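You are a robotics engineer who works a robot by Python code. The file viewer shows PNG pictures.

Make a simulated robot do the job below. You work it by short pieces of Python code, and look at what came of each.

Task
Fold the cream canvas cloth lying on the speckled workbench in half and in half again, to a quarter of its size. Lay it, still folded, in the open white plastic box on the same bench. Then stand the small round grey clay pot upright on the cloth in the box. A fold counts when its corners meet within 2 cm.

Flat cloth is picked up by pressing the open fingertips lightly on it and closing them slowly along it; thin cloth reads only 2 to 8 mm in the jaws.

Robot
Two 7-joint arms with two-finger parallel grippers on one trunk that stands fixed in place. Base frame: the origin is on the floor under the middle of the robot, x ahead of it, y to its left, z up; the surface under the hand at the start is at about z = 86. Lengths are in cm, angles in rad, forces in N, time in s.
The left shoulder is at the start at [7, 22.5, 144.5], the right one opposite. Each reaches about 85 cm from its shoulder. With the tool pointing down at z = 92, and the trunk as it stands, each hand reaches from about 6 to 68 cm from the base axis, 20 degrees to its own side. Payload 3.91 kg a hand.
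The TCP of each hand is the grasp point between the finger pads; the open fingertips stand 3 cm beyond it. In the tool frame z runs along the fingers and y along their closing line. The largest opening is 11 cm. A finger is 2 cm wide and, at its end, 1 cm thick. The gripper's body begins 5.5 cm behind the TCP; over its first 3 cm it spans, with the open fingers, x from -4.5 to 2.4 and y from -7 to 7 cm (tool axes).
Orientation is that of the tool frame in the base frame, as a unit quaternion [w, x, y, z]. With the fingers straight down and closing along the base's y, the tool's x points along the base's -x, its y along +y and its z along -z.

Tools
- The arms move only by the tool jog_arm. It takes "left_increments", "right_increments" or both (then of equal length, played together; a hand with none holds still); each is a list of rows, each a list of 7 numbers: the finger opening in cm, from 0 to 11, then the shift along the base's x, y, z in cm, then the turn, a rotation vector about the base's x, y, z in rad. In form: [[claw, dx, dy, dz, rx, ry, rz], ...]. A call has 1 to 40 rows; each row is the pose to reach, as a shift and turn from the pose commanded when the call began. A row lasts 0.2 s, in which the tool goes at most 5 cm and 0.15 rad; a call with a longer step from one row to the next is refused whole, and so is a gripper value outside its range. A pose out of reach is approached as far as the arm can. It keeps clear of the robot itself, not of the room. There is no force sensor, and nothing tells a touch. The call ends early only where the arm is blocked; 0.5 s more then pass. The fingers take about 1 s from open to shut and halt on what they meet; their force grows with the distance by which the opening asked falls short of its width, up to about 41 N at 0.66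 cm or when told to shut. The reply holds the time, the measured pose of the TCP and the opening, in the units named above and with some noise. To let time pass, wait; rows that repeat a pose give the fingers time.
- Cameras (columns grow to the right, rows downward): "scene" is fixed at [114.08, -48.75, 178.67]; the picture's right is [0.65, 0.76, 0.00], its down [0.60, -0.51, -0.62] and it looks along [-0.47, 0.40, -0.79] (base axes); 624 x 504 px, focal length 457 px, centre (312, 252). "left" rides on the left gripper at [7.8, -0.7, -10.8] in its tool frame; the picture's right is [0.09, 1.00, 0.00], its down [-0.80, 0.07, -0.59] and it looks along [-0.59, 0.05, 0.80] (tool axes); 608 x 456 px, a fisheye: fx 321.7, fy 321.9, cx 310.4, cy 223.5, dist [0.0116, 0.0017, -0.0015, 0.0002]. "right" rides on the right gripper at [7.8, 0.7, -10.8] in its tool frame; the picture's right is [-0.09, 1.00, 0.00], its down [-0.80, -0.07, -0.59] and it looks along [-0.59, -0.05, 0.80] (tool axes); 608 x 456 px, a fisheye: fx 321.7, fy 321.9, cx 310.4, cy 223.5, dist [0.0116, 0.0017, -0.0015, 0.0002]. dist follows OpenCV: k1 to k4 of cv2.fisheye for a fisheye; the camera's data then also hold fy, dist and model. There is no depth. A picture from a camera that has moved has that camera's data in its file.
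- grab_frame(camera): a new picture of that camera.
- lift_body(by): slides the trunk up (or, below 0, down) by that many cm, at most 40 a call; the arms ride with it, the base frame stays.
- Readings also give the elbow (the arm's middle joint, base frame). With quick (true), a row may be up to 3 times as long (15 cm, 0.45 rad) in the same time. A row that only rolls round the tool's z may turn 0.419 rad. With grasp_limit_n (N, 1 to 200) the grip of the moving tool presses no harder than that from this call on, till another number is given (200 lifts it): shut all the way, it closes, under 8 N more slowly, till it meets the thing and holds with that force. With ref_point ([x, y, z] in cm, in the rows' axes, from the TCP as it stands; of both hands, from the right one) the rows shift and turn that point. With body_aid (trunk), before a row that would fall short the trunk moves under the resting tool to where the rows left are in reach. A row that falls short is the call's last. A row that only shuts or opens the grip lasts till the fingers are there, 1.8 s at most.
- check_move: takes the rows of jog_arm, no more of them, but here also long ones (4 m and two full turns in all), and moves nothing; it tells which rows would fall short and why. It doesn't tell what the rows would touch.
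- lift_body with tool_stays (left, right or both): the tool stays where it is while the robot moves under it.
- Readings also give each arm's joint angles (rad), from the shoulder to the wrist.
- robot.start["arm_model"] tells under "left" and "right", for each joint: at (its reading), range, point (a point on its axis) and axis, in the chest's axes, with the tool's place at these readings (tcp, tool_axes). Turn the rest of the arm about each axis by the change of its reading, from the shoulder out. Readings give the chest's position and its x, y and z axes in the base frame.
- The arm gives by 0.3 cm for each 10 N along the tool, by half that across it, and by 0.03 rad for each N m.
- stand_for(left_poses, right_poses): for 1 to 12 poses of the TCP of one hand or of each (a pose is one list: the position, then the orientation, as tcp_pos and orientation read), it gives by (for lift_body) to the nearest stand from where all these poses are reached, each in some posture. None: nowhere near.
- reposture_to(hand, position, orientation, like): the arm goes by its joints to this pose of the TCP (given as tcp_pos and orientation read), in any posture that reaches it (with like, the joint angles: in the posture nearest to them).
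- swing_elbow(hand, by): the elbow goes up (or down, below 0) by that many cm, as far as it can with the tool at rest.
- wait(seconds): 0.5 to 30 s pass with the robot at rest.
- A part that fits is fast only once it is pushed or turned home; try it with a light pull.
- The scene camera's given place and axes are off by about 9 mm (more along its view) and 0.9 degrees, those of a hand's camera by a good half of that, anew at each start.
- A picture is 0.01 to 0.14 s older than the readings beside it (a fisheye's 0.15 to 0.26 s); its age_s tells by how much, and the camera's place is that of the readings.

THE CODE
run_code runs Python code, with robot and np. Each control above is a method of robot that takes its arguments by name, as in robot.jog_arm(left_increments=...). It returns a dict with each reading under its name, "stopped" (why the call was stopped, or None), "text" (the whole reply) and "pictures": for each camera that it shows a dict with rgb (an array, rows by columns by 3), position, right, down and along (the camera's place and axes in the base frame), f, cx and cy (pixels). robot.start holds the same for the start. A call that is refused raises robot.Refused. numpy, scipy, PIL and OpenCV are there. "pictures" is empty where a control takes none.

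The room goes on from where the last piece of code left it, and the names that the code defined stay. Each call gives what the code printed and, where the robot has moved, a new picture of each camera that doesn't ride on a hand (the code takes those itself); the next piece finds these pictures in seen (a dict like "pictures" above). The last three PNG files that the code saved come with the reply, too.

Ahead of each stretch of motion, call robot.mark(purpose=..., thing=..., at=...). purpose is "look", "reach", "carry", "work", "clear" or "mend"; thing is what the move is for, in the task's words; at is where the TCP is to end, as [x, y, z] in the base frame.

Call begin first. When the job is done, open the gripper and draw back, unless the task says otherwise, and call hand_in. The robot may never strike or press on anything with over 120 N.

Request:
begin()

```text
The code runs in /workdir/runs/start0.
time: 0.0
left_tcp_pos: [52.54, 30.73, 112.53]
left_orientation: [-0.001, -0.001, 1.0, -0.001]
left_opening: 11.0
left_joint angles: [1.51, 0.892, -1.648, 1.468, -1.44, -0.028, 2.147]
left_elbow: [27.26, 44.55, 143.04]
right_tcp_pos: [60.2, -13.24, 112.69]
right_orientation: [0.001, 0.001, 1.0, 0.0]
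right_opening: 10.99
right_joint angles: [0.693, -0.248, 0.243, 1.19, -0.929, -2.004, 0.846]
right_elbow: [27.01, -15.83, 123.36]
trunk travel left (down, up): [-94.0, 0.0]
chest position: [0.68, 0.13, 144.47]
chest axes: [[1.0, -0.0002, -0.0048], [0.0002, 1.0, -0.0013], [0.0048, 0.0013, 1.0]]
at 0 s; pictures: scene
```

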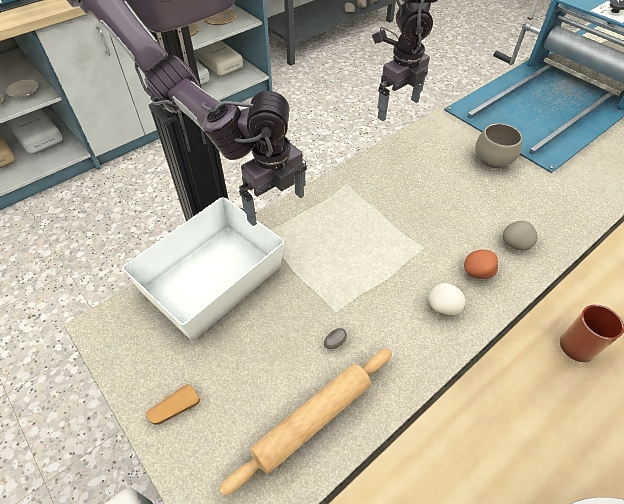

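```python
from PIL import Image
import cv2, json
print(robot.start.keys())
print(robot.start['text'])
print(json.dumps(robot.start['arm_model']))
P={}
for c in ['scene','left','right']:
    r=robot.grab_frame(camera=c)
    p=r['pictures'][c]; P[c]=p
    print(c,{k:v for k,v in p.items() if k!='rgb'})
    im=Image.fromarray(p['rgb']); im.resize((im.width*2,im.height*2),Image.LANCZOS).save(f'{c}0.png')
```

```text
dict_keys(['stopped', 'text', 'time', 'left_tcp_pos', 'left_orientation', 'left_opening', 'left_joint angles', 'left_elbow', 'right_tcp_pos', 'right_orientation', 'right_opening', 'right_joint angles', 'right_elbow', 'trunk travel left (down, up)', 'chest position', 'chest axes', 'pictures', 'arm_model'])
time: 0.0
left_tcp_pos: [52.54, 30.73, 112.53]
left_orientation: [-0.001, -0.001, 1.0, -0.001]
left_opening: 11.0
left_joint angles: [1.51, 0.892, -1.648, 1.468, -1.44, -0.028, 2.147]
left_elbow: [27.26, 44.55, 143.04]
right_tcp_pos: [60.2, -13.24, 112.69]
right_orientation: [0.001, 0.001, 1.0, 0.0]
right_opening: 10.99
right_joint angles: [0.693, -0.248, 0.243, 1.19, -0.929, -2.004, 0.846]
right_elbow: [27.01, -15.83, 123.36]
trunk travel left (down, up): [-94.0, 0.0]
chest position: [0.68, 0.13, 144.47]
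chest axes: [[1.0, -0.0002, -0.0048], [0.0002, 1.0, -0.0013], [0.0048, 0.0013, 1.0]]
{"left": {"at": [1.51006, 0.89239, -1.64777, 1.46817, -1.44077, -0.02723, 2.14658], "range": [[-1.15192, 2.96706], [-0.40143, 2.56563], [-2.56563, 2.56563], [0.03491, 2.51327], [-1.46608, 1.46608], [-2.00713, 2.00713], [-3.00197, 3.00197]], "point": [[6.31, 15.32, 0.07], [6.31, 22.32, 0.08], [11.95, 29.32, -0.23], [26.65, 44.42, -1.19], [51.42, 30.64, -4.76], [51.37, 30.48, -12.26], [51.41, 30.49, -17.76]], "axis": [[0.0, -1.0, -0.0013], [0.056, -0.0013, 0.9984], [-0.6266, -0.7786, 0.0341], [-0.1156, 0.0495, -0.9921], [-0.5443, -0.8386, 0.0215], [-0.8389, 0.5443, -0.0058], [-0.008, -0.0016, 1.0]], "slides": [false, false, false, false, false, false, false], "tcp": [51.52, 30.51, -31.26], "tool_axes": [[-1.0, -0.0003, -0.008], [-0.0003, 1.0, 0.0016], [0.008, 0.0016, -1.0]]}, "right": {"at": [0.69307, -0.24801, 0.24278, 1.18962, -0.92886, -2.00399, 0.84596], "range": [[-1.15192, 2.96706], [-0.40143, 2.56563], [-2.56563, 2.56563], [0.03491, 2.51327], [-1.46608, 1.46608], [-2.00713, 2.00713], [-3.00197, 3.00197]], "point": [[6.31, -15.68, 0.03], [6.31, -22.68, 0.02], [11.91, -20.47, -6.66], [26.56, -15.76, -21.1], [54.42, -18.7, -15.48], [58.9, -13.62, -12.28], [58.96, -13.61, -17.78]], "axis": [[0.0, -1.0, -0.0013], [-0.7662, 0.0008, -0.6426], [0.6229, 0.2463, -0.7425], [-0.0311, -0.9406, -0.3382], [0.2874, 0.3156, -0.9043], [0.7481, -0.6636, 0.0062], [0.0098, 0.0018, -1.0]], "slides": [false, false, false, false, false, false, false], "tcp": [59.09, -13.58, -31.28], "tool_axes": [[-1.0, 0.0008, -0.0098], [0.0008, 1.0, 0.0018], [0.0098, 0.0018, -1.0]]}}
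scene {'position': array([114.08, -48.75, 178.67]), 'right': array([0.6485, 0.7612, 0.    ]), 'down': array([ 0.5996, -0.5109, -0.616 ]), 'along': array([-0.4689,  0.3995, -0.7877]), 'f': 457.4, 'cx': 312.0, 'cy': 252.0, 'age_s': 0.105}
left {'position': array([ 44.92,  30.  , 123.47]), 'right': array([-0.0858,  0.9963, -0.0012]), 'down': array([0.802 , 0.0698, 0.5932]), 'along': array([ 0.5912,  0.0499, -0.805 ]), 'f': 321.7, 'cx': 310.4, 'cy': 223.5, 'fy': 321.9, 'dist': array([ 0.0116,  0.0017, -0.0015,  0.0002]), 'model': 'fisheye', 'age_s': 0.169}
right {'position': array([ 52.31, -12.57, 123.45]), 'right': array([ 8.86e-02,  9.96e-01, -6.00e-04]), 'down': array([ 0.801 , -0.0709,  0.5944]), 'along': array([ 0.5921, -0.0531, -0.8041]), 'f': 321.7, 'cx': 310.4, 'cy': 223.5, 'fy': 321.9, 'dist': array([ 0.0116,  0.0017, -0.0015,  0.0002]), 'model': 'fisheye', 'age_s': 0.177}
at 0 s; pictures: scene0.png, left0.png, right0.png
```

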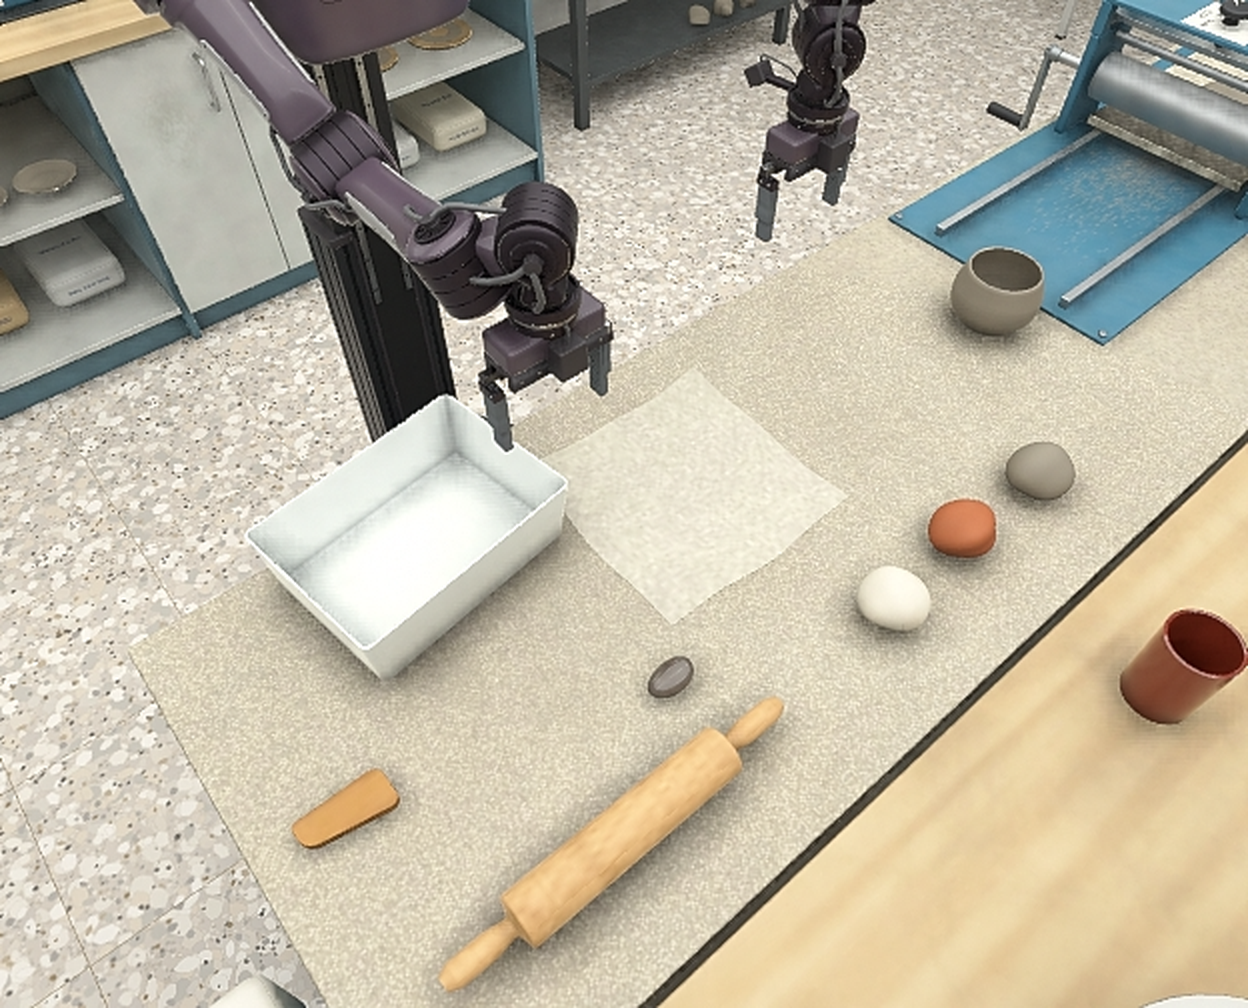

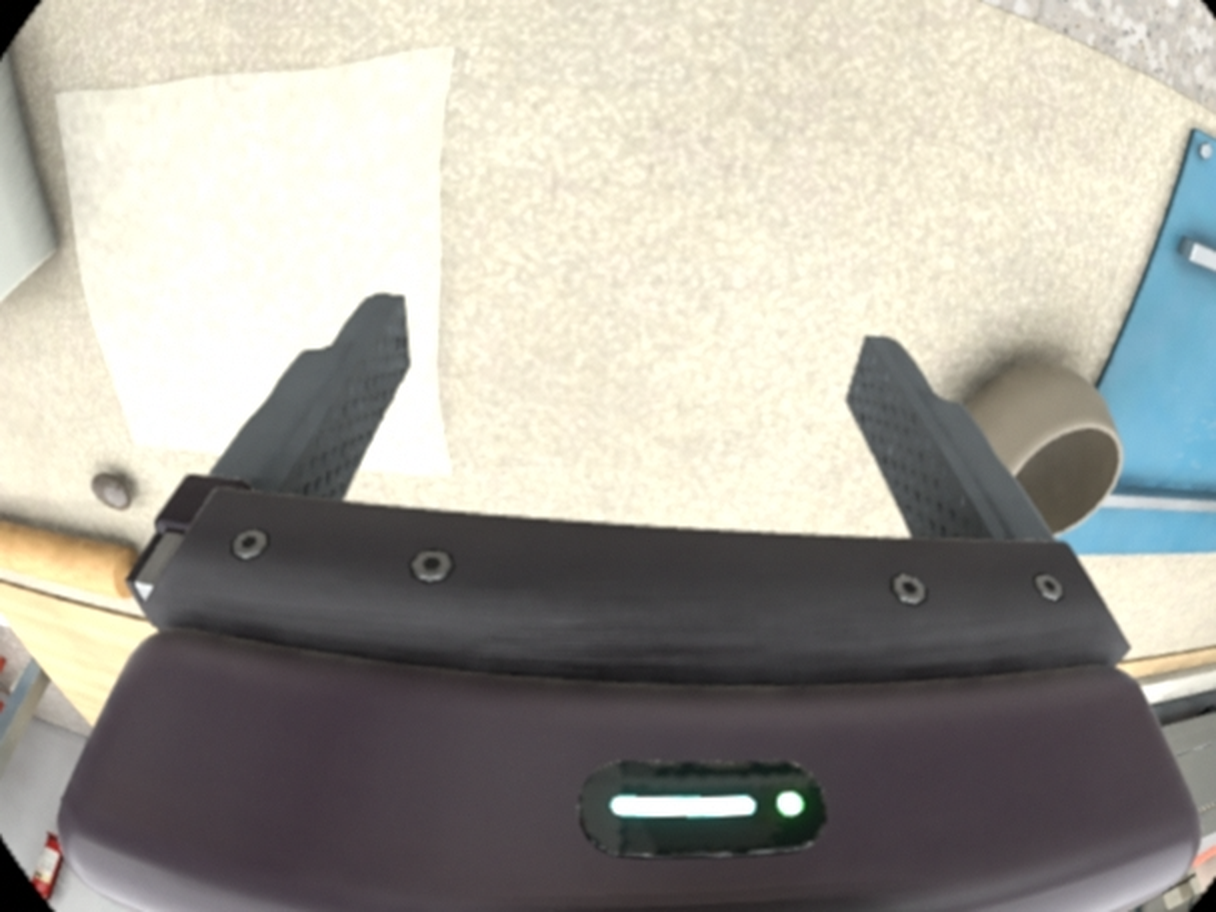

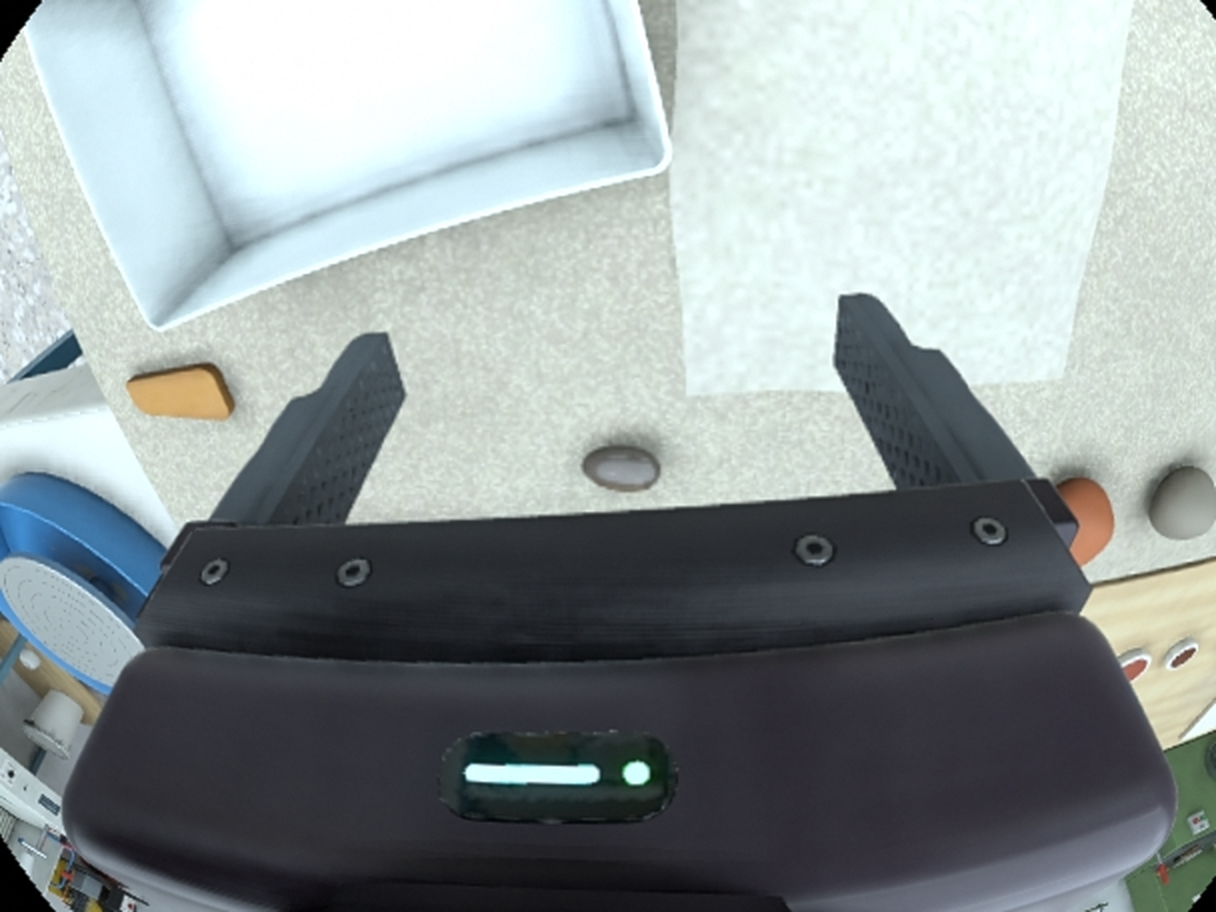

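```python
def ray(p,u,v):
    if p.get('model')=='fisheye':
        K=np.array([[p['f'],0,p['cx']],[0,p['fy'],p['cy']],[0,0,1]])
        xd=(u-p['cx'])/p['f']; yd=(v-p['cy'])/p['fy']
        td=np.hypot(xd,yd); k=p['dist']; t=td
        for i in range(20):
            t=td/(1+k[0]*t**2+k[1]*t**4+k[2]*t**6+k[3]*t**8)
        s=np.sin(t)/max(td,1e-9)
        d=xd*s*np.array(p['right'])+yd*s*np.array(p['down'])+np.cos(t)*np.array(p['along'])
    else:
        d=(u-p['cx'])/p['f']*np.array(p['right'])+(v-p['cy'])/p['f']*np.array(p['down'])+np.array(p['along'])
    return np.array(p['position'],float),d/np.linalg.norm(d)
def onz(p,u,v,z=86):
    o,d=ray(p,u,v); return o+d*(z-o[2])/d[2]
def proj(p,X):
    X=np.atleast_2d(np.array(X,float))-np.array(p['position'])
    a=X@np.array(p['right']); b=X@np.array(p['down']); c=X@np.array(p['along'])
    if p.get('model')=='fisheye':
        r=np.hypot(a,b); t=np.arctan2(r,c); k=p['dist']
        td=t*(1+k[0]*t**2+k[1]*t**4+k[2]*t**6+k[3]*t**8)
        s=td/np.maximum(r,1e-9)
        return np.stack([p['cx']+p['f']*a*s,p['cy']+p['fy']*b*s],1)
    return np.stack([p['cx']+p['f']*a/c,p['cy']+p['f']*b/c],1)
def tri(*obs):
    A=np.zeros((3,3));b=np.zeros(3);rs=[]
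    for p,u,v in obs:
        o,d=ray(p,u,v);M=np.eye(3)-np.outer(d,d);A+=M;b+=M@o;rs.append((o,M))
    X=np.linalg.solve(A,b)
    return X,[round(float(np.linalg.norm(M@(X-o))),2) for o,M in rs]
def ortho(p,x0,x1,y0,y1,z=86,s=20):
    # top view: up=+x, left=+y
    xs=np.arange(x1,x0,-1/s); ys=np.arange(y1,y0,-1/s)
    Xg,Yg=np.meshgrid(xs,ys,indexing='ij')
    uv=proj(p,np.stack([Xg.ravel(),Yg.ravel(),np.full(Xg.size,z)],1)).reshape(*Xg.shape,2).astype(np.float32)
    im=cv2.remap(np.ascontiguousarray(p['rgb']),uv[...,0],uv[...,1],cv2.INTER_CUBIC)
    for x in range(int(np.ceil(x0/5))*5,int(x1)+1,5):
        r=int((x1-x)*s); cv2.line(im,(0,r),(12,r),(255,0,0),1); cv2.putText(im,str(x),(14,r+4),0,0.45,(255,0,0),1)
        for y in range(int(np.ceil(y0/5))*5,int(y1)+1,5):
            c=int((y1-y)*s); cv2.drawMarker(im,(c,r),(255,0,0),cv2.MARKER_CROSS,5,1)
    for y in range(int(np.ceil(y0/5))*5,int(y1)+1,5):
        c=int((y1-y)*s); cv2.putText(im,str(y),(c-8,14),0,0.45,(255,0,0),1)
    return im
def crop(p,u0,v0,u1,v1,s,name):
    im=Image.fromarray(p['rgb'][v0:v1,u0:u1]).resize(((u1-u0)*s,(v1-v0)*s),Image.BICUBIC); im.save(name)
np.set_printoptions(precision=2,suppress=True)
S,L,R=P['scene'],P['left'],P['right']
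h=lambda a,b:(a/2-0.25,b/2-0.25)
print('nearL',tri((S,*h(696,367)),(L,*h(454,47))))
print('farL',tri((S,*h(848,495)),(L,*h(452,474)),(R,*h(1063,378))))
print('farR',tri((S,*h(673,625)),(L,*h(134,446)),(R,*h(688,396))))
print('nearR',onz(L,*h(56,94)))
print('pebble',tri((S,*h(671,677)),(L,*h(113,490)),(R,*h(622,468))))
for n,pp,pts in [('S',S,[(696,367),(848,495),(673,625)]),('L',L,[(454,47),(452,474),(134,446),(56,94)]),('R',R,[(1063,378),(688,396)])]:
    print(n,[onz(pp,*h(*q)) for q in pts])
print('box far left rim',tri((S,*h(567,482)),(R,*h(668,166))))
print('box far right rim',tri((S,*h(366,648)),(R,*h(160,329))))
print('blue corner',tri((S,*h(890,217)),(L,*h(1194,129))))
print('pot rim',tri((S,*h(1006,270)),(L,*h(1066,479))))
for n,pp in [('S',S),('L',L),('R',R)]:
    Image.fromarray(ortho(pp,25,80,-45,60,s=12)).save(f'o{n}.png')
```

```text
nearL (array([46.42, 21.48, 87.07]), [0.76, 0.76])
farL (array([76.28, 20.22, 86.25]), [0.87, 0.65, 0.27])
farR (array([75.83, -9.89, 86.59]), [0.84, 0.55, 0.34])
nearR [45.3  -9.67 86.  ]
pebble (array([ 80.96, -14.79,  87.26]), [0.76, 0.47, 0.32])
S [array([46.31, 22.68, 86.  ]), array([76.52, 21.32, 86.  ]), array([76.16, -9.01, 86.  ])]
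L [array([45.84, 20.75, 86.  ]), array([76.07, 19.65, 86.  ]), array([ 76.05, -11.05,  86.  ]), array([45.3 , -9.67, 86.  ])]
R [array([76.18, 20.15, 86.  ]), array([ 75.91, -10.09,  86.  ])]
box far left rim (array([ 58.16, -10.61,  96.58]), [0.59, 0.59])
box far right rim (array([ 62.03, -39.03,  96.2 ]), [0.0, 0.0])
blue corner (array([40.75, 72.47, 85.47]), [0.81, 0.81])
pot rim (array([66.96, 64.17, 94.05]), [0.6, 0.6])
at 0 s; pictures: oS.png, oL.png, oR.png
```

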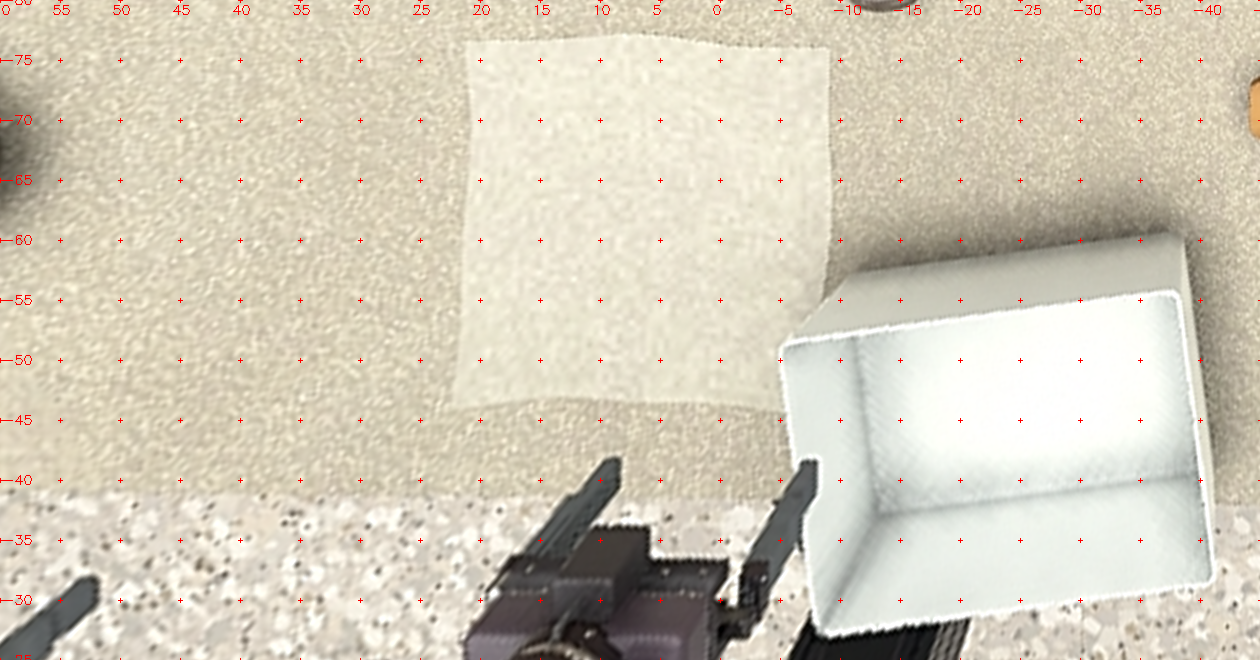

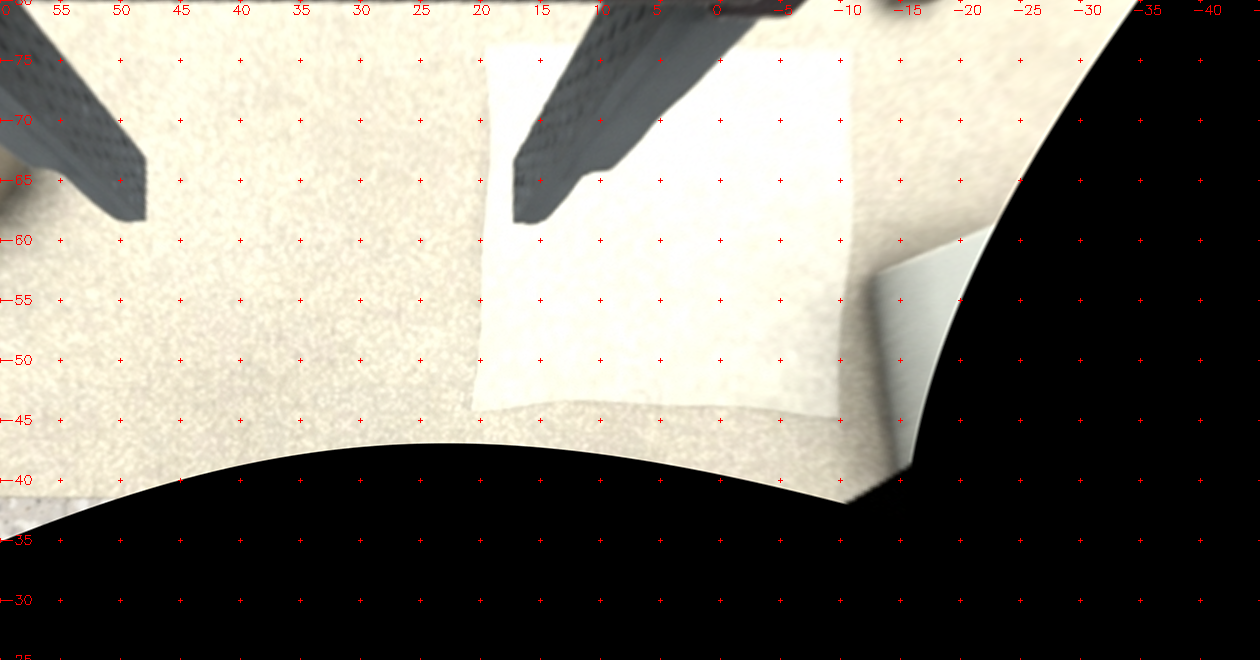

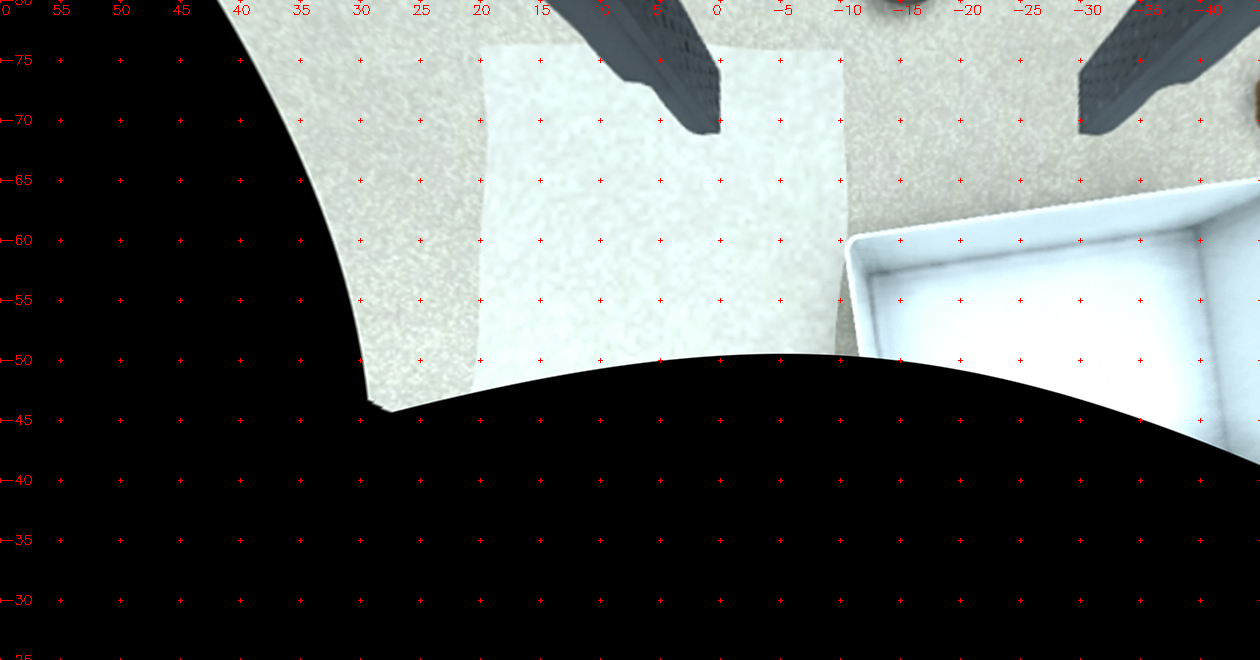

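```python
crop(S,455,105,545,185,10,'a.png')
crop(L,455,155,585,285,7,'b.png')
crop(S,350,0,450,130,7,'c.png')
```

```text
at 0 s; pictures: a.png, b.png, c.png
```

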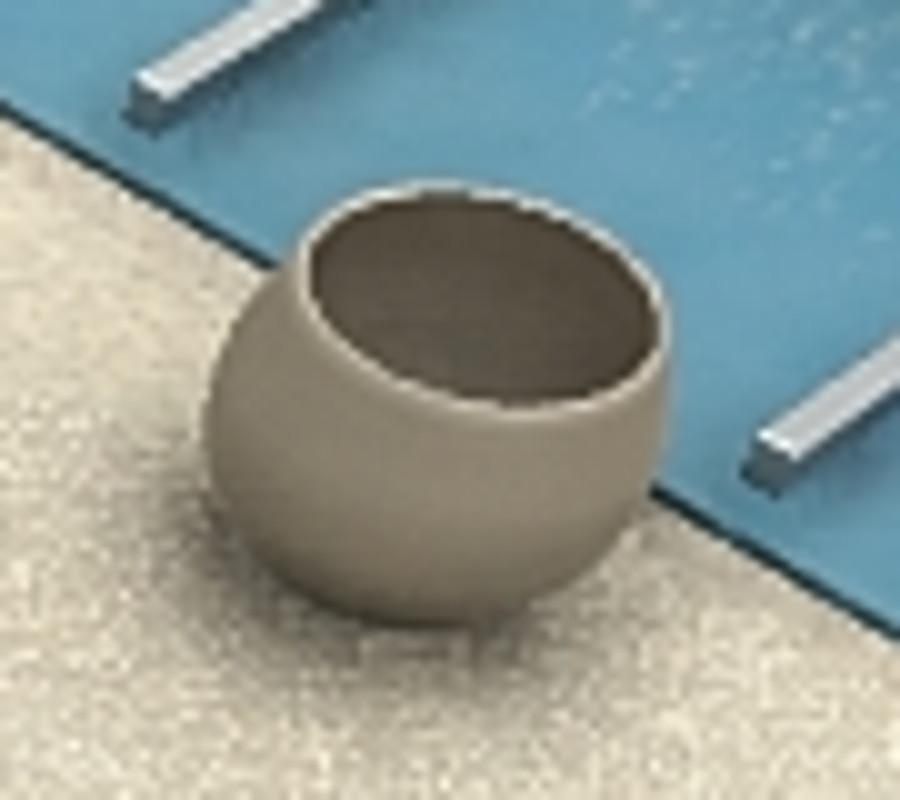

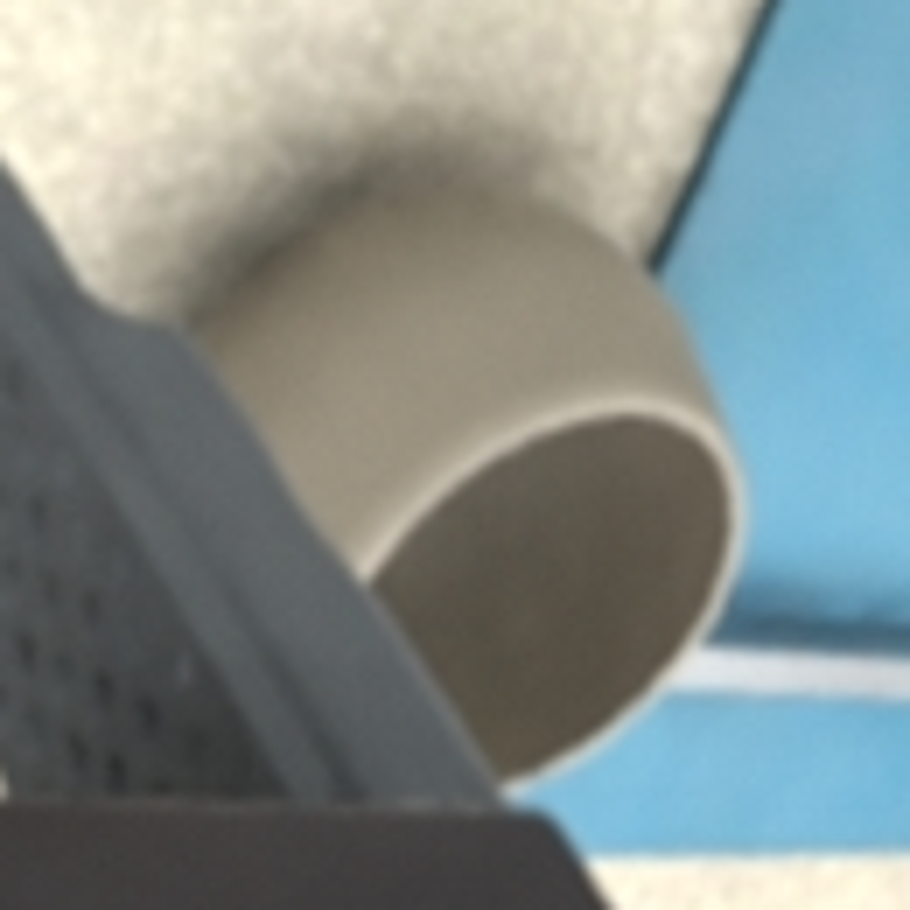

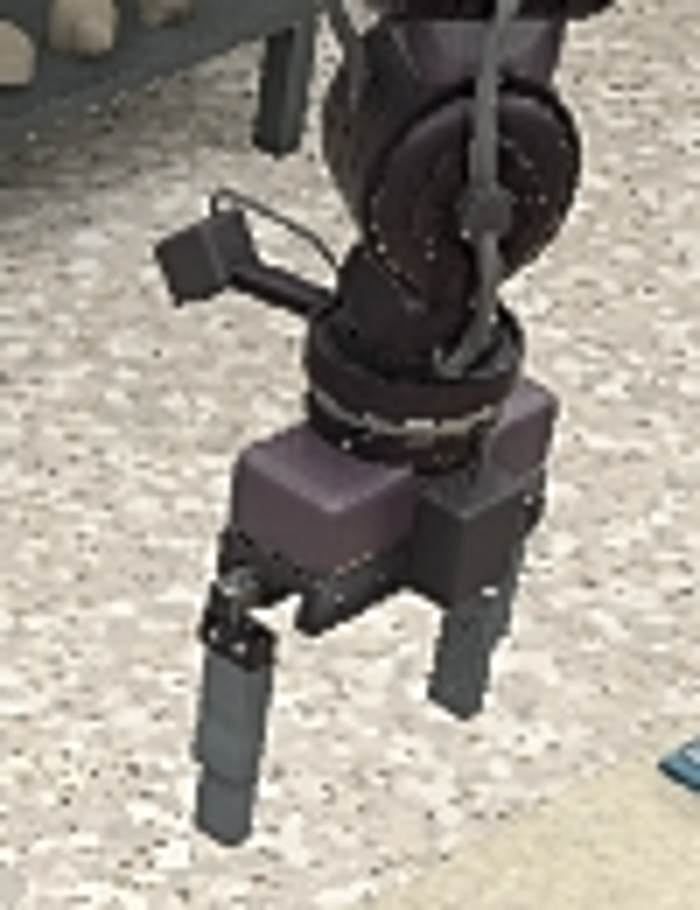

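```python
from scipy.optimize import least_squares
from scipy.spatial.transform import Rotation as Ro, Slerp
sp=[(302,268),(330,212),(430,186),(540,204),(630,255),(666,330),(630,390),(520,413),(410,392),(330,330)]
lp=[(368,570),(440,485),(530,425),(630,402),(710,430),(738,510),(705,630),(620,725),(520,785)]
sp=[(455+a/10-.5,105+b/10-.5) for a,b in sp]; lp=[(455+a/7-.5,155+b/7-.5) for a,b in lp]
for z in [93,94,95,96]:
  for n,pp,pts in [('S',S,sp),('L',L,lp)]:
    X=np.array([onz(pp,*q,z)[:2] for q in pts])
    f=least_squares(lambda c:np.linalg.norm(X-c[:2],axis=1)-c[2],[67,64,4]); print(z,n,f.x,np.abs(f.fun).max().round(2))
a=onz(S,455+20.2,105+42,91);o,d1=ray(S,455+20.5,105+40);o,d2=ray(S,455+65,105+47)
print('belly',np.linalg.norm(d1-d2)*np.linalg.norm(np.array([67,64,91])-o))
for q in [(449,396),(567,482),(366,648),(247,536)]: print('rim',onz(S,*h(*q),96.3))
R0=Ro.from_quat([0,1,0,0])
def rot(yaw=0,tx=0,ty=0): return Ro.from_rotvec(np.radians([tx,ty,0]))*Ro.from_euler('z',yaw,degrees=True)*R0
def q(r): x=r.as_quat(); return [float(x[3]),float(x[0]),float(x[1]),float(x[2])]
def pose(p,r): return [float(v) for v in p]+q(r)
for ly,ry in [(-90,90),(90,-90),(90,90),(-90,-90)]:
    r=robot.stand_for(left_poses=[pose([61,16.5,89.2],rot(ly))],right_poses=[pose([61,-6,89.2],rot(ry))]); print(ly,ry,r['text'])
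for t in [0,15,25,35,45]:
    ax=np.array([41.5,-60,0]);ax/=np.linalg.norm(ax)
    r=robot.stand_for(left_poses=[pose([64,61.5,95],Ro.from_rotvec(ax*np.radians(t))*rot(35))]); print(t,r['text'])
```

```text
93 S [66.03 66.82  5.34] 0.17
93 L [67.92 64.53  5.44] 0.08
94 S [66.59 65.47  5.27] 0.17
94 L [67.16 63.4   5.26] 0.08
95 S [67.15 64.13  5.21] 0.17
95 L [66.41 62.26  5.08] 0.08
96 S [67.71 62.78  5.15] 0.17
96 L [65.65 61.13  4.9 ] 0.07
belly 12.66027846426576
rim [ 37.5  -12.55  96.3 ]
rim [58.17 -9.92 96.3 ]
rim [ 62.1  -39.04  96.3 ]
rim [ 41.18 -41.85  96.3 ]
-90 90 by: -30.0
90 -90 by: -30.0
90 90 by: -30.0
-90 -90 by: -30.0
0 by: None
15 by: None
25 by: -30.0
35 by: -30.0
45 by: -30.0
at 0 s; pictures: scene
```

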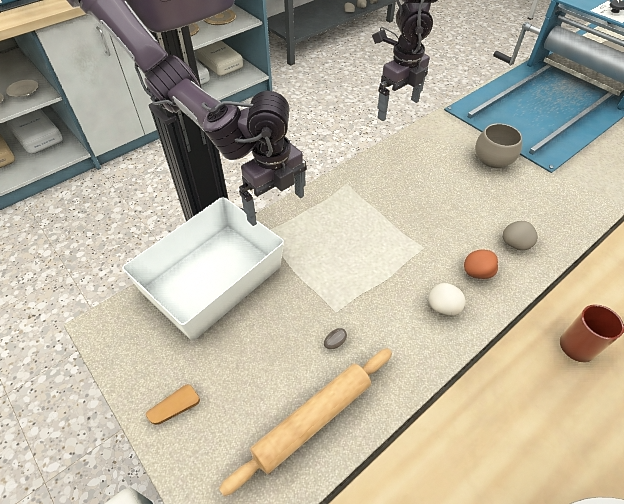

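```python
AM=robot.start['arm_model']
CH0=np.array(robot.start['chest position']); CA=np.array(robot.start['chest axes']).T
def fk(side,qs,dz=0):
    m=AM[side]; Rm=np.eye(3); t=np.zeros(3); pts=[]
    for i in range(7):
        p=np.array(m['point'][i]); a=np.array(m['axis'][i]); a=a/np.linalg.norm(a)
        pts.append(Rm@p+t)
        Ri=Ro.from_rotvec(a*(qs[i]-m['at'][i])).as_matrix()
        t=Rm@(p-Ri@p)+t; Rm=Rm@Ri
    tcp=Rm@np.array(m['tcp'])+t; ax=Rm@np.array(m['tool_axes']).T
    c=CH0+[0,0,dz]
    return CA@tcp+c, CA@ax, np.array([CA@p+c for p in pts])
for s in ['left','right']: print(fk(s,AM[s]['at']))
def ik(side,p,r,dz,q0=None,w=0.02):
    m=AM[side]; rg=np.array(m['range']); q0=np.array(m['at'] if q0 is None else q0)
    q0=np.clip(q0,rg[:,0]+1e-3,rg[:,1]-1e-3)
    Rt=r.as_matrix()
    def f(x):
        a,b,_=fk(side,x,dz)
        return np.r_[a-p,20*Ro.from_matrix(b@Rt.T).as_rotvec(),w*(x-q0)]
    s=least_squares(f,q0,bounds=(rg[:,0],rg[:,1]),max_nfev=60)
    return s.x,np.linalg.norm(s.fun[:6])
def rowto(side,cur,p,r,g):
    return [g]+list(np.array(p)-cur[0])+list((r*cur[1].inv()).as_rotvec())
cmd={s:[np.array(robot.start[s+'_tcp_pos']),R0] for s in ['left','right']}
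for yl,yr in [(-90,90),(90,-90)]:
  for dz in [0,10,20]:
    r=robot.check_move(left_increments=[rowto('left',cmd['left'],[61,16.5,89.2+dz],rot(yl),6),rowto('left',cmd['left'],[61,16.5,106+dz],rot(yl),6)],right_increments=[rowto('right',cmd['right'],[61,-6,89.2+dz],rot(yr),6),rowto('right',cmd['right'],[61,-6,106+dz],rot(yr),6)])
    print(yl,yr,dz,r['text'])
print(rot(-90).apply([1,0,0]))
```

```text
(array([ 52.06,  30.59, 112.92]), array([[-1., -0.,  0.],
       [-0.,  1.,  0.],
       [-0.,  0., -1.]]), array([[  6.99,  15.45, 144.49],
       [  6.99,  22.45, 144.49],
       [ 12.63,  29.45, 144.14],
       [ 27.33,  44.54, 143.09],
       [ 52.08,  30.75, 139.42],
       [ 52.  ,  30.58, 131.92],
       [ 52.01,  30.59, 126.42]]))
(array([ 59.62, -13.5 , 112.92]), array([[-1.  ,  0.  ,  0.01],
       [ 0.  ,  1.  ,  0.  ],
       [-0.01,  0.  , -1.  ]]), array([[  6.99, -15.55, 144.49],
       [  6.99, -22.55, 144.49],
       [ 12.55, -20.35, 137.78],
       [ 27.14, -15.66, 123.26],
       [ 55.02, -18.6 , 128.75],
       [ 59.52, -13.52, 131.92],
       [ 59.55, -13.51, 126.42]]))
-90 90 0 left hand would fall short: row 1 (row 1: joint 3 at its end (1 is at the shoulder); short by 1.0 cm and 0.052 rad; another posture of the arm reaches the last pose; with body_aid the robot looks for a place from which the rows are in reach)
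right hand would fall short: row 1, 2 (row 1: the arm would meet the robot's body; short by 23.7 cm and 1.518 rad; another posture of the arm reaches the last pose; with body_aid the robot looks for a place from which the rows are in reach)
-90 90 10 right hand would fall short: row 1, 2 (row 1: the arm would meet the robot's body; short by 15.1 cm and 1.553 rad; another posture of the arm reaches the last pose; with body_aid the robot looks for a place from which the rows are in reach)
-90 90 20 right hand would fall short: row 1, 2 (row 1: the arm would meet the robot's body; short by 8.0 cm and 1.553 rad; another posture of the arm reaches the last pose; with body_aid the robot looks for a place from which the rows are in reach)
90 -90 0 right hand would fall short: row 1 (row 1: joint 4 at its end (1 is at the shoulder); short by 1.2 cm and 0.07 rad; another posture of the arm reaches the last pose; with body_aid the robot looks for a place from which the rows are in reach)
90 -90 10 left hand would fall short: row 2 (row 2: joint 5, 7 at its end (1 is at the shoulder); short by 10.3 cm and 0.0 rad; another posture of the arm reaches the last pose; with body_aid the robot looks for a place from which the rows are in reach)
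90 -90 20 left hand would fall short: row 1, 2 (row 1: joint 5, 7 at its end (1 is at the shoulder); short by 7.6 cm and 0.698 rad; another posture of the arm reaches the last pose; with body_aid the robot looks for a place from which the rows are in reach)
right hand would fall short: row 2 (row 2: joint 6 at its end (1 is at the shoulder); short by 6.9 cm and 0.0 rad; another posture of the arm reaches the last pose; with body_aid the robot looks for a place from which the rows are in reach)
[-0.  1.  0.]
at 0 s; pictures: scene
```

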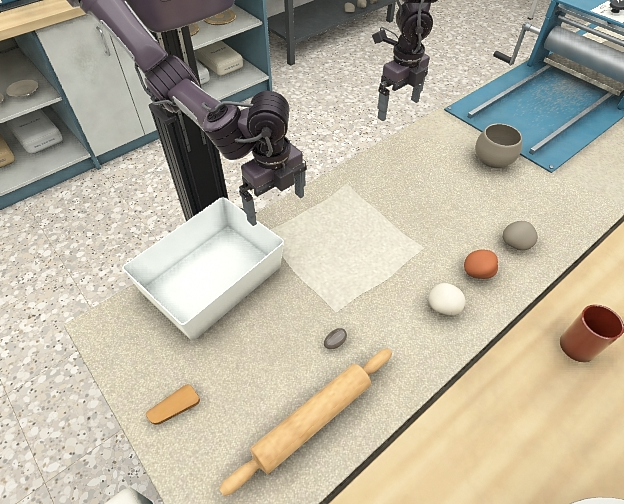

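```python
import time
def fkf(side,qs,dz=0):
    m=AMn[side]; Rm=np.eye(3); t=np.zeros(3); pts=[];axs=[]
    for i in range(7):
        p=m['point'][i]; K=m['K'][i]; th=qs[i]-m['at'][i]
        pts.append(Rm@p+t); axs.append(Rm@m['axis'][i])
        Ri=np.eye(3)+np.sin(th)*K+(1-np.cos(th))*K@K
        t=Rm@(p-Ri@p)+t; Rm=Rm@Ri
    c=CH0+[0,0,dz]
    return CA@(Rm@m['tcp']+t)+c, CA@Rm@m['ta'], np.array(pts)@CA.T+c, np.array(axs)@CA.T
AMn={}
for s in AM:
    m=AM[s]; ax=np.array(m['axis']); ax/=np.linalg.norm(ax,axis=1)[:,None]
    AMn[s]=dict(point=np.array(m['point']),axis=ax,at=np.array(m['at']),rg=np.array(m['range']),tcp=np.array(m['tcp']),ta=np.array(m['tool_axes']).T,K=[np.array([[0,-a[2],a[1]],[a[2],0,-a[0]],[-a[1],a[0],0]]) for a in ax])
def ik(side,p,r,dz,q0,it=80,center=0.3):
    rg=AMn[side]['rg']; x=np.array(q0,float); Rt=r.as_matrix(); mid=rg.mean(1); hw=(rg[:,1]-rg[:,0])/2
    for k in range(it):
        a,b,pts,axs=fkf(side,x,dz)
        e=np.r_[np.array(p)-a,20*cv2.Rodrigues(Rt@b.T)[0].ravel()]
        J=np.vstack([np.cross(axs,a-pts).T,20*axs.T])
        Jp=J.T@np.linalg.inv(J@J.T+0.5*np.eye(6))
        u=(x-mid)/hw; g=-center*u**7/hw*(k<it-10)
        dx=Jp@e+(np.eye(7)-Jp@J)@g
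        dx*=min(1,0.3/np.abs(dx).max()) if np.abs(dx).max()>0 else 1
        x=np.clip(x+dx,rg[:,0],rg[:,1])
    return x,np.linalg.norm(e),np.minimum(x-rg[:,0],rg[:,1]-x).min(),pts[3]
rng=np.random.default_rng(0)
def sols(side,p,r,dz,n=12):
    rg=AMn[side]['rg']; out=[]
    for i in range(n):
        x,e,m,el=ik(side,p,r,dz,rng.uniform(rg[:,0],rg[:,1]) if i else AMn['left']['at'])
        if e<0.3 and not any(np.abs(x-o[0]).max()<0.4 for o in out): out.append((x,m,el))
    return sorted(out,key=lambda o:-o[1])
t0=time.time()
for side,y0 in [('right',-6),('left',16.5)]:
  for yaw in [90,-90]:
    for dz in [-10,-20,-30]:
        for x,m,el in sols(side,[61,y0,89.3],rot(yaw),dz,8)[:2]:
            s=f'{side} {yaw} {dz} {x} m{m:.2f} el{el}'
            for p,r in [([61,y0+7,104],rot(yaw)),([53,y0+7,98],rot(yaw,0,-25)),([46,y0+7,90],rot(yaw,0,-45))]:
                x,e,m,el=ik(side,p,r,dz,x); s+=f' | e{e:.1f} m{m:.2f} z{el[2]:.0f}'
            print(s)
print(time.time()-t0)
```

```text
right 90 -10 [ 1.35 -0.19 -2.33  0.41 -1.02  0.52  0.84] m0.21 el[ 35.13 -15.39 126.69] | e0.0 m0.15 z137 | e0.0 m0.36 z133 | e0.0 m0.64 z121
right 90 -20 [ 1.6  -0.02 -2.12  0.77 -1.19  0.41  0.86] m0.28 el[ 36.96 -20.19 124.21] | e0.0 m0.15 z134 | e0.0 m0.35 z133 | e0.0 m0.21 z126
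right 90 -20 [ 0.75 -0.19 -0.41  0.97  0.74 -1.78 -1.87] m0.21 el[ 28.27 -15.98 104.29] | e0.9 m0.00 z109 | e0.0 m0.22 z99 | e0.0 m0.53 z103
right 90 -30 [ 1.86 -0.   -2.23  0.94 -1.19  0.61  0.97] m0.28 el[ 36.07 -20.95 121.95] | e0.7 m0.00 z129 | e0.0 m0.35 z131 | e0.0 m0.27 z128
right 90 -30 [ 0.8  -0.18 -0.31  1.19  0.25 -2.01 -1.45] m0.00 el[ 29.35 -16.72  95.26] | e5.0 m0.00 z105 | e0.2 m0.00 z92 | e0.0 m0.31 z93
right -90 -10 [ 0.75 -0.13 -0.23  0.72 -0.56 -1.45  2.38] m0.27 el[ 28.55 -18.24 113.99] | e0.0 m0.10 z116 | e0.0 m0.44 z107 | e0.0 m0.55 z107
right -90 -20 [ 0.68 -0.18 -0.29  1.07  0.21 -1.78  1.7 ] m0.22 el[ 27.06 -16.49 102.94] | e0.9 m0.00 z109 | e0.0 m0.21 z99 | e0.0 m0.52 z103
right -90 -20 [ 0.72 -0.21 -0.06  1.01 -0.6  -1.78  2.35] m0.19 el[ 27.77 -16.09 103.75] | e0.8 m0.00 z109 | e0.0 m0.22 z99 | e0.0 m0.52 z103
right -90 -30 [ 1.87 -0.   -2.25  0.96 -1.17  0.63 -2.16] m0.30 el[ 35.99 -20.88 122.24] | e0.8 m0.00 z129 | e0.0 m0.36 z131 | e0.0 m0.28 z128
left 90 -10 [ 0.68  0.01 -0.06  0.84 -0.75 -1.5   2.36] m0.42 el[ 27.39  22.75 112.41] | e0.0 m0.06 z112 | e0.0 m0.39 z105 | e0.0 m0.55 z107
left 90 -10 [ 1.41  0.14 -2.15  0.7  -1.03  0.33 -2.45] m0.41 el[ 36.34  25.11 128.53] | e0.0 m0.31 z139 | e0.0 m0.55 z132 | e0.0 m0.05 z129
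left 90 -20 [ 1.66  0.26 -2.16  0.98 -1.13  0.37 -2.35] m0.34 el[ 36.43  28.4  125.9 ] | e0.0 m0.23 z136 | e0.0 m0.36 z128 | e0.0 m0.17 z121
left 90 -20 [ 0.66 -0.11  0.12  1.14 -0.65 -1.84  2.18] m0.16 el[ 26.85  19.24 102.15] | e4.1 m0.00 z105 | e0.0 m0.23 z96 | e0.0 m0.29 z96
left -90 -10 [ 0.73  0.04 -0.11  0.76 -0.92 -1.44 -0.61] m0.45 el[ 28.51  23.56 113.52] | e0.0 m0.06 z112 | e0.0 m0.39 z105 | e0.0 m0.55 z108
left -90 -10 [ 1.34  0.15 -1.95  0.62 -1.14  0.19  0.55] m0.33 el[ 35.97  25.21 126.98] | e0.0 m0.27 z139 | e0.0 m0.51 z131 | e0.0 m0.55 z124
left -90 -20 [ 1.63  0.27 -2.09  0.96 -1.17  0.33  0.75] m0.29 el[ 36.4   28.65 125.18] | e0.0 m0.22 z136 | e0.0 m0.35 z128 | e0.0 m0.29 z119
left -90 -20 [ 0.64 -0.1   0.06  1.17 -0.47 -1.83 -1.11] m0.17 el[ 26.34  19.53 101.67] | e4.1 m0.00 z105 | e0.0 m0.23 z96 | e0.0 m0.29 z97
left -90 -30 [ 1.89  0.27 -2.22  1.1  -1.2   0.53  0.83] m0.26 el[ 35.19  28.9  122.68] | e0.0 m0.08 z131 | e0.0 m0.26 z125 | e0.0 m0.13 z114
7.227989196777344
at 0 s; pictures: none, as the robot has not moved
```

```python
from scipy.interpolate import PchipInterpolator, CubicSpline
SIDES=['left','right']
grip={'left':11.0,'right':11.0}
def mrot(r,s):
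    w,x,y,z=r[s+'_orientation']; return Ro.from_quat([x,y,z,w])
def plan(ways,n=None,v=3.2,w=0.125,ease=True,ts=None):
    # ways: side -> list of (pos,rot,opening); smooth path from the commanded pose
    K=len(next(iter(ways.values())))
    arr={}
    for s,wl in ways.items():
        arr[s]=np.array([[grip[s],0,0,0,0,0,0]]+[rowto(s,cmd[s],p,r,g) for p,r,g in wl],float)
    seg=np.max([np.maximum(np.linalg.norm(np.diff(a[:,1:4],axis=0),axis=1)/v,np.linalg.norm(np.diff(a[:,4:],axis=0),axis=1)/w) for a in arr.values()],0)
    seg=np.maximum(seg,0.3) if ts is None else np.array(ts,float)
    T=np.r_[0,np.cumsum(seg)]
    n0=n or int(np.ceil(T[-1]))+(2 if ease else 0)
    while True:
        sp_=np.ones(n0)
        if ease and n0>=4: sp_[0]=.45; sp_[1]=.85; sp_[-1]=.3; sp_[-2]=.7
        u=np.cumsum(sp_)/sp_.sum()*T[-1]
        out={s:PchipInterpolator(T,a)(u) for s,a in arr.items()}
        ok=True
        for s,a in out.items():
            b=np.vstack([np.zeros(7),a]); rr=Ro.from_rotvec(b[:,4:])
            if np.linalg.norm(np.diff(b[:,1:4],axis=0),axis=1).max()>4.8 or (rr[1:]*rr[:-1].inv()).magnitude().max()>0.147: ok=False
            a[:,0]=np.clip(a[:,0],0,11)
        if ok: return out
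        n0+=1
def kw(rows): return {s+'_increments':[[float(x) for x in r_] for r_ in a] for s,a in rows.items()}
def check(rows): 
    t=robot.check_move(**kw(rows))['text']; print(len(next(iter(rows.values()))),'rows:',t); return t
def report(r):
    global last; last=r
    print('t',r['time'],'stopped',r['stopped'],'chest',r['chest position'])
    for s in SIDES:
        print(s,'pos',r[s+'_tcp_pos'],'err',np.array(r[s+'_tcp_pos'])-cmd[s][0],'roterr(deg)',np.degrees((mrot(r,s)*cmd[s][1].inv()).as_rotvec()),'open',r[s+'_opening'],'q',r[s+'_joint angles'],'el',r[s+'_elbow'])
def go(rows,**k):
    r=robot.jog_arm(**kw(rows),**k)
    for s,a in rows.items():
        cmd[s]=[cmd[s][0]+a[-1,1:4],Ro.from_rotvec(a[-1,4:])*cmd[s][1]]; grip[s]=float(a[-1,0])
    report(r)
    if r['stopped'] or 'short' in r['text']: print(r['text'])
    return r
def body(by,**k):
    r=robot.lift_body(by=by,**k)
    for s in SIDES:
        if k.get('tool_stays') not in (s,'both'): cmd[s][0]=cmd[s][0]+[0,0,by]
    report(r); return r
HIST=[]
def snap(cams=('left','right'),save=True,sc=2):
    o={}
    for c in cams:
        r=robot.grab_frame(camera=c); p=r['pictures'][c]; o[c]=p; HIST.append((c,p,{k:v for k,v in r.items() if k!='pictures'}))
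        if save:
            im=Image.fromarray(p['rgb']); im.resize((int(im.width*sc),int(im.height*sc)),Image.BICUBIC).save(f'{c}.png')
    return o
rs=[robot.grab_frame(camera='scene') for i in range(4)]
print(rs[0].keys(), rs[0]['text'])
rows=plan({'left':[([61,15.8,107],rot(-90),5)],'right':[([60.7,-5.3,107],rot(-90),5)]})
check(rows)
```

```text
dict_keys(['stopped', 'text', 'taken', 'pictures']) taken
15 rows: every row is in reach
at 0 s; pictures: scene
```

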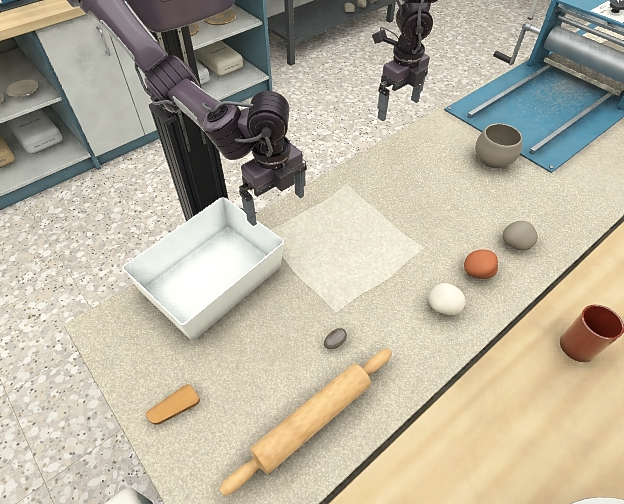

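```python
def avg(c,n=5):
    ps=[robot.grab_frame(camera=c)['pictures'][c] for i in range(n)]
    p=dict(ps[-1]); p['rgb']=np.mean([x['rgb'] for x in ps],0).round().astype(np.uint8)
    p['position']=np.mean([x['position'] for x in ps],0)
    M=np.mean([[x['right'],x['down'],x['along']] for x in ps],0); U,_,Vt=np.linalg.svd(M); M=U@Vt
    p['right'],p['down'],p['along']=M
    return p
V={}
def look(tag,cams=('left','right'),sc=2,n=5,save=True):
    for c in cams:
        p=V[tag,c]=avg(c,n)
        if save:
            im=Image.fromarray(p['rgb']); im.resize((int(im.width*sc),int(im.height*sc)),Image.BICUBIC).save(f'{c}.png')
look(0,('left','right','scene'),save=False)
robot.mark(purpose='reach',thing='cream canvas cloth',at=[61,15.8,89.3])
go(rows)
look(1,('left','right','scene'),save=False)
body(-10)
look(2,('left','right'))
```

```text
t 4.9 stopped None chest [0.72, 0.06, 144.42]
left pos [60.8, 15.74, 107.24] err [-0.2  -0.06  0.24] roterr(deg) [-0.    0.32  0.24] open 4.98 q [1.634, 0.248, -2.166, 1.004, -1.096, 0.351, 0.827] el [36.28, 28.37, 145.19]
right pos [60.38, -5.5, 107.12] err [-0.32 -0.2   0.12] roterr(deg) [-0.32  0.16  0.32] open 4.99 q [0.63, -0.185, -0.23, 1.1, -0.098, -1.752, 1.96] el [26.02, -16.52, 121.79]
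t 6.6 stopped None chest [0.72, -0.02, 134.4]
left pos [60.85, 15.87, 97.33] err [-0.15  0.07  0.33] roterr(deg) [-0.    0.32  0.16] open 4.98 q [1.637, 0.244, -2.178, 1.004, -1.089, 0.361, 0.834] el [36.66, 27.92, 135.38]
right pos [60.62, -5.5, 97.2] err [-0.08 -0.2   0.2 ] roterr(deg) [-0.32 -0.    0.32] open 4.99 q [0.634, -0.182, -0.269, 1.098, 0.049, -1.751, 1.843] el [25.8, -16.66, 112.04]
at 7 s; pictures: scene, left.png, right.png
```

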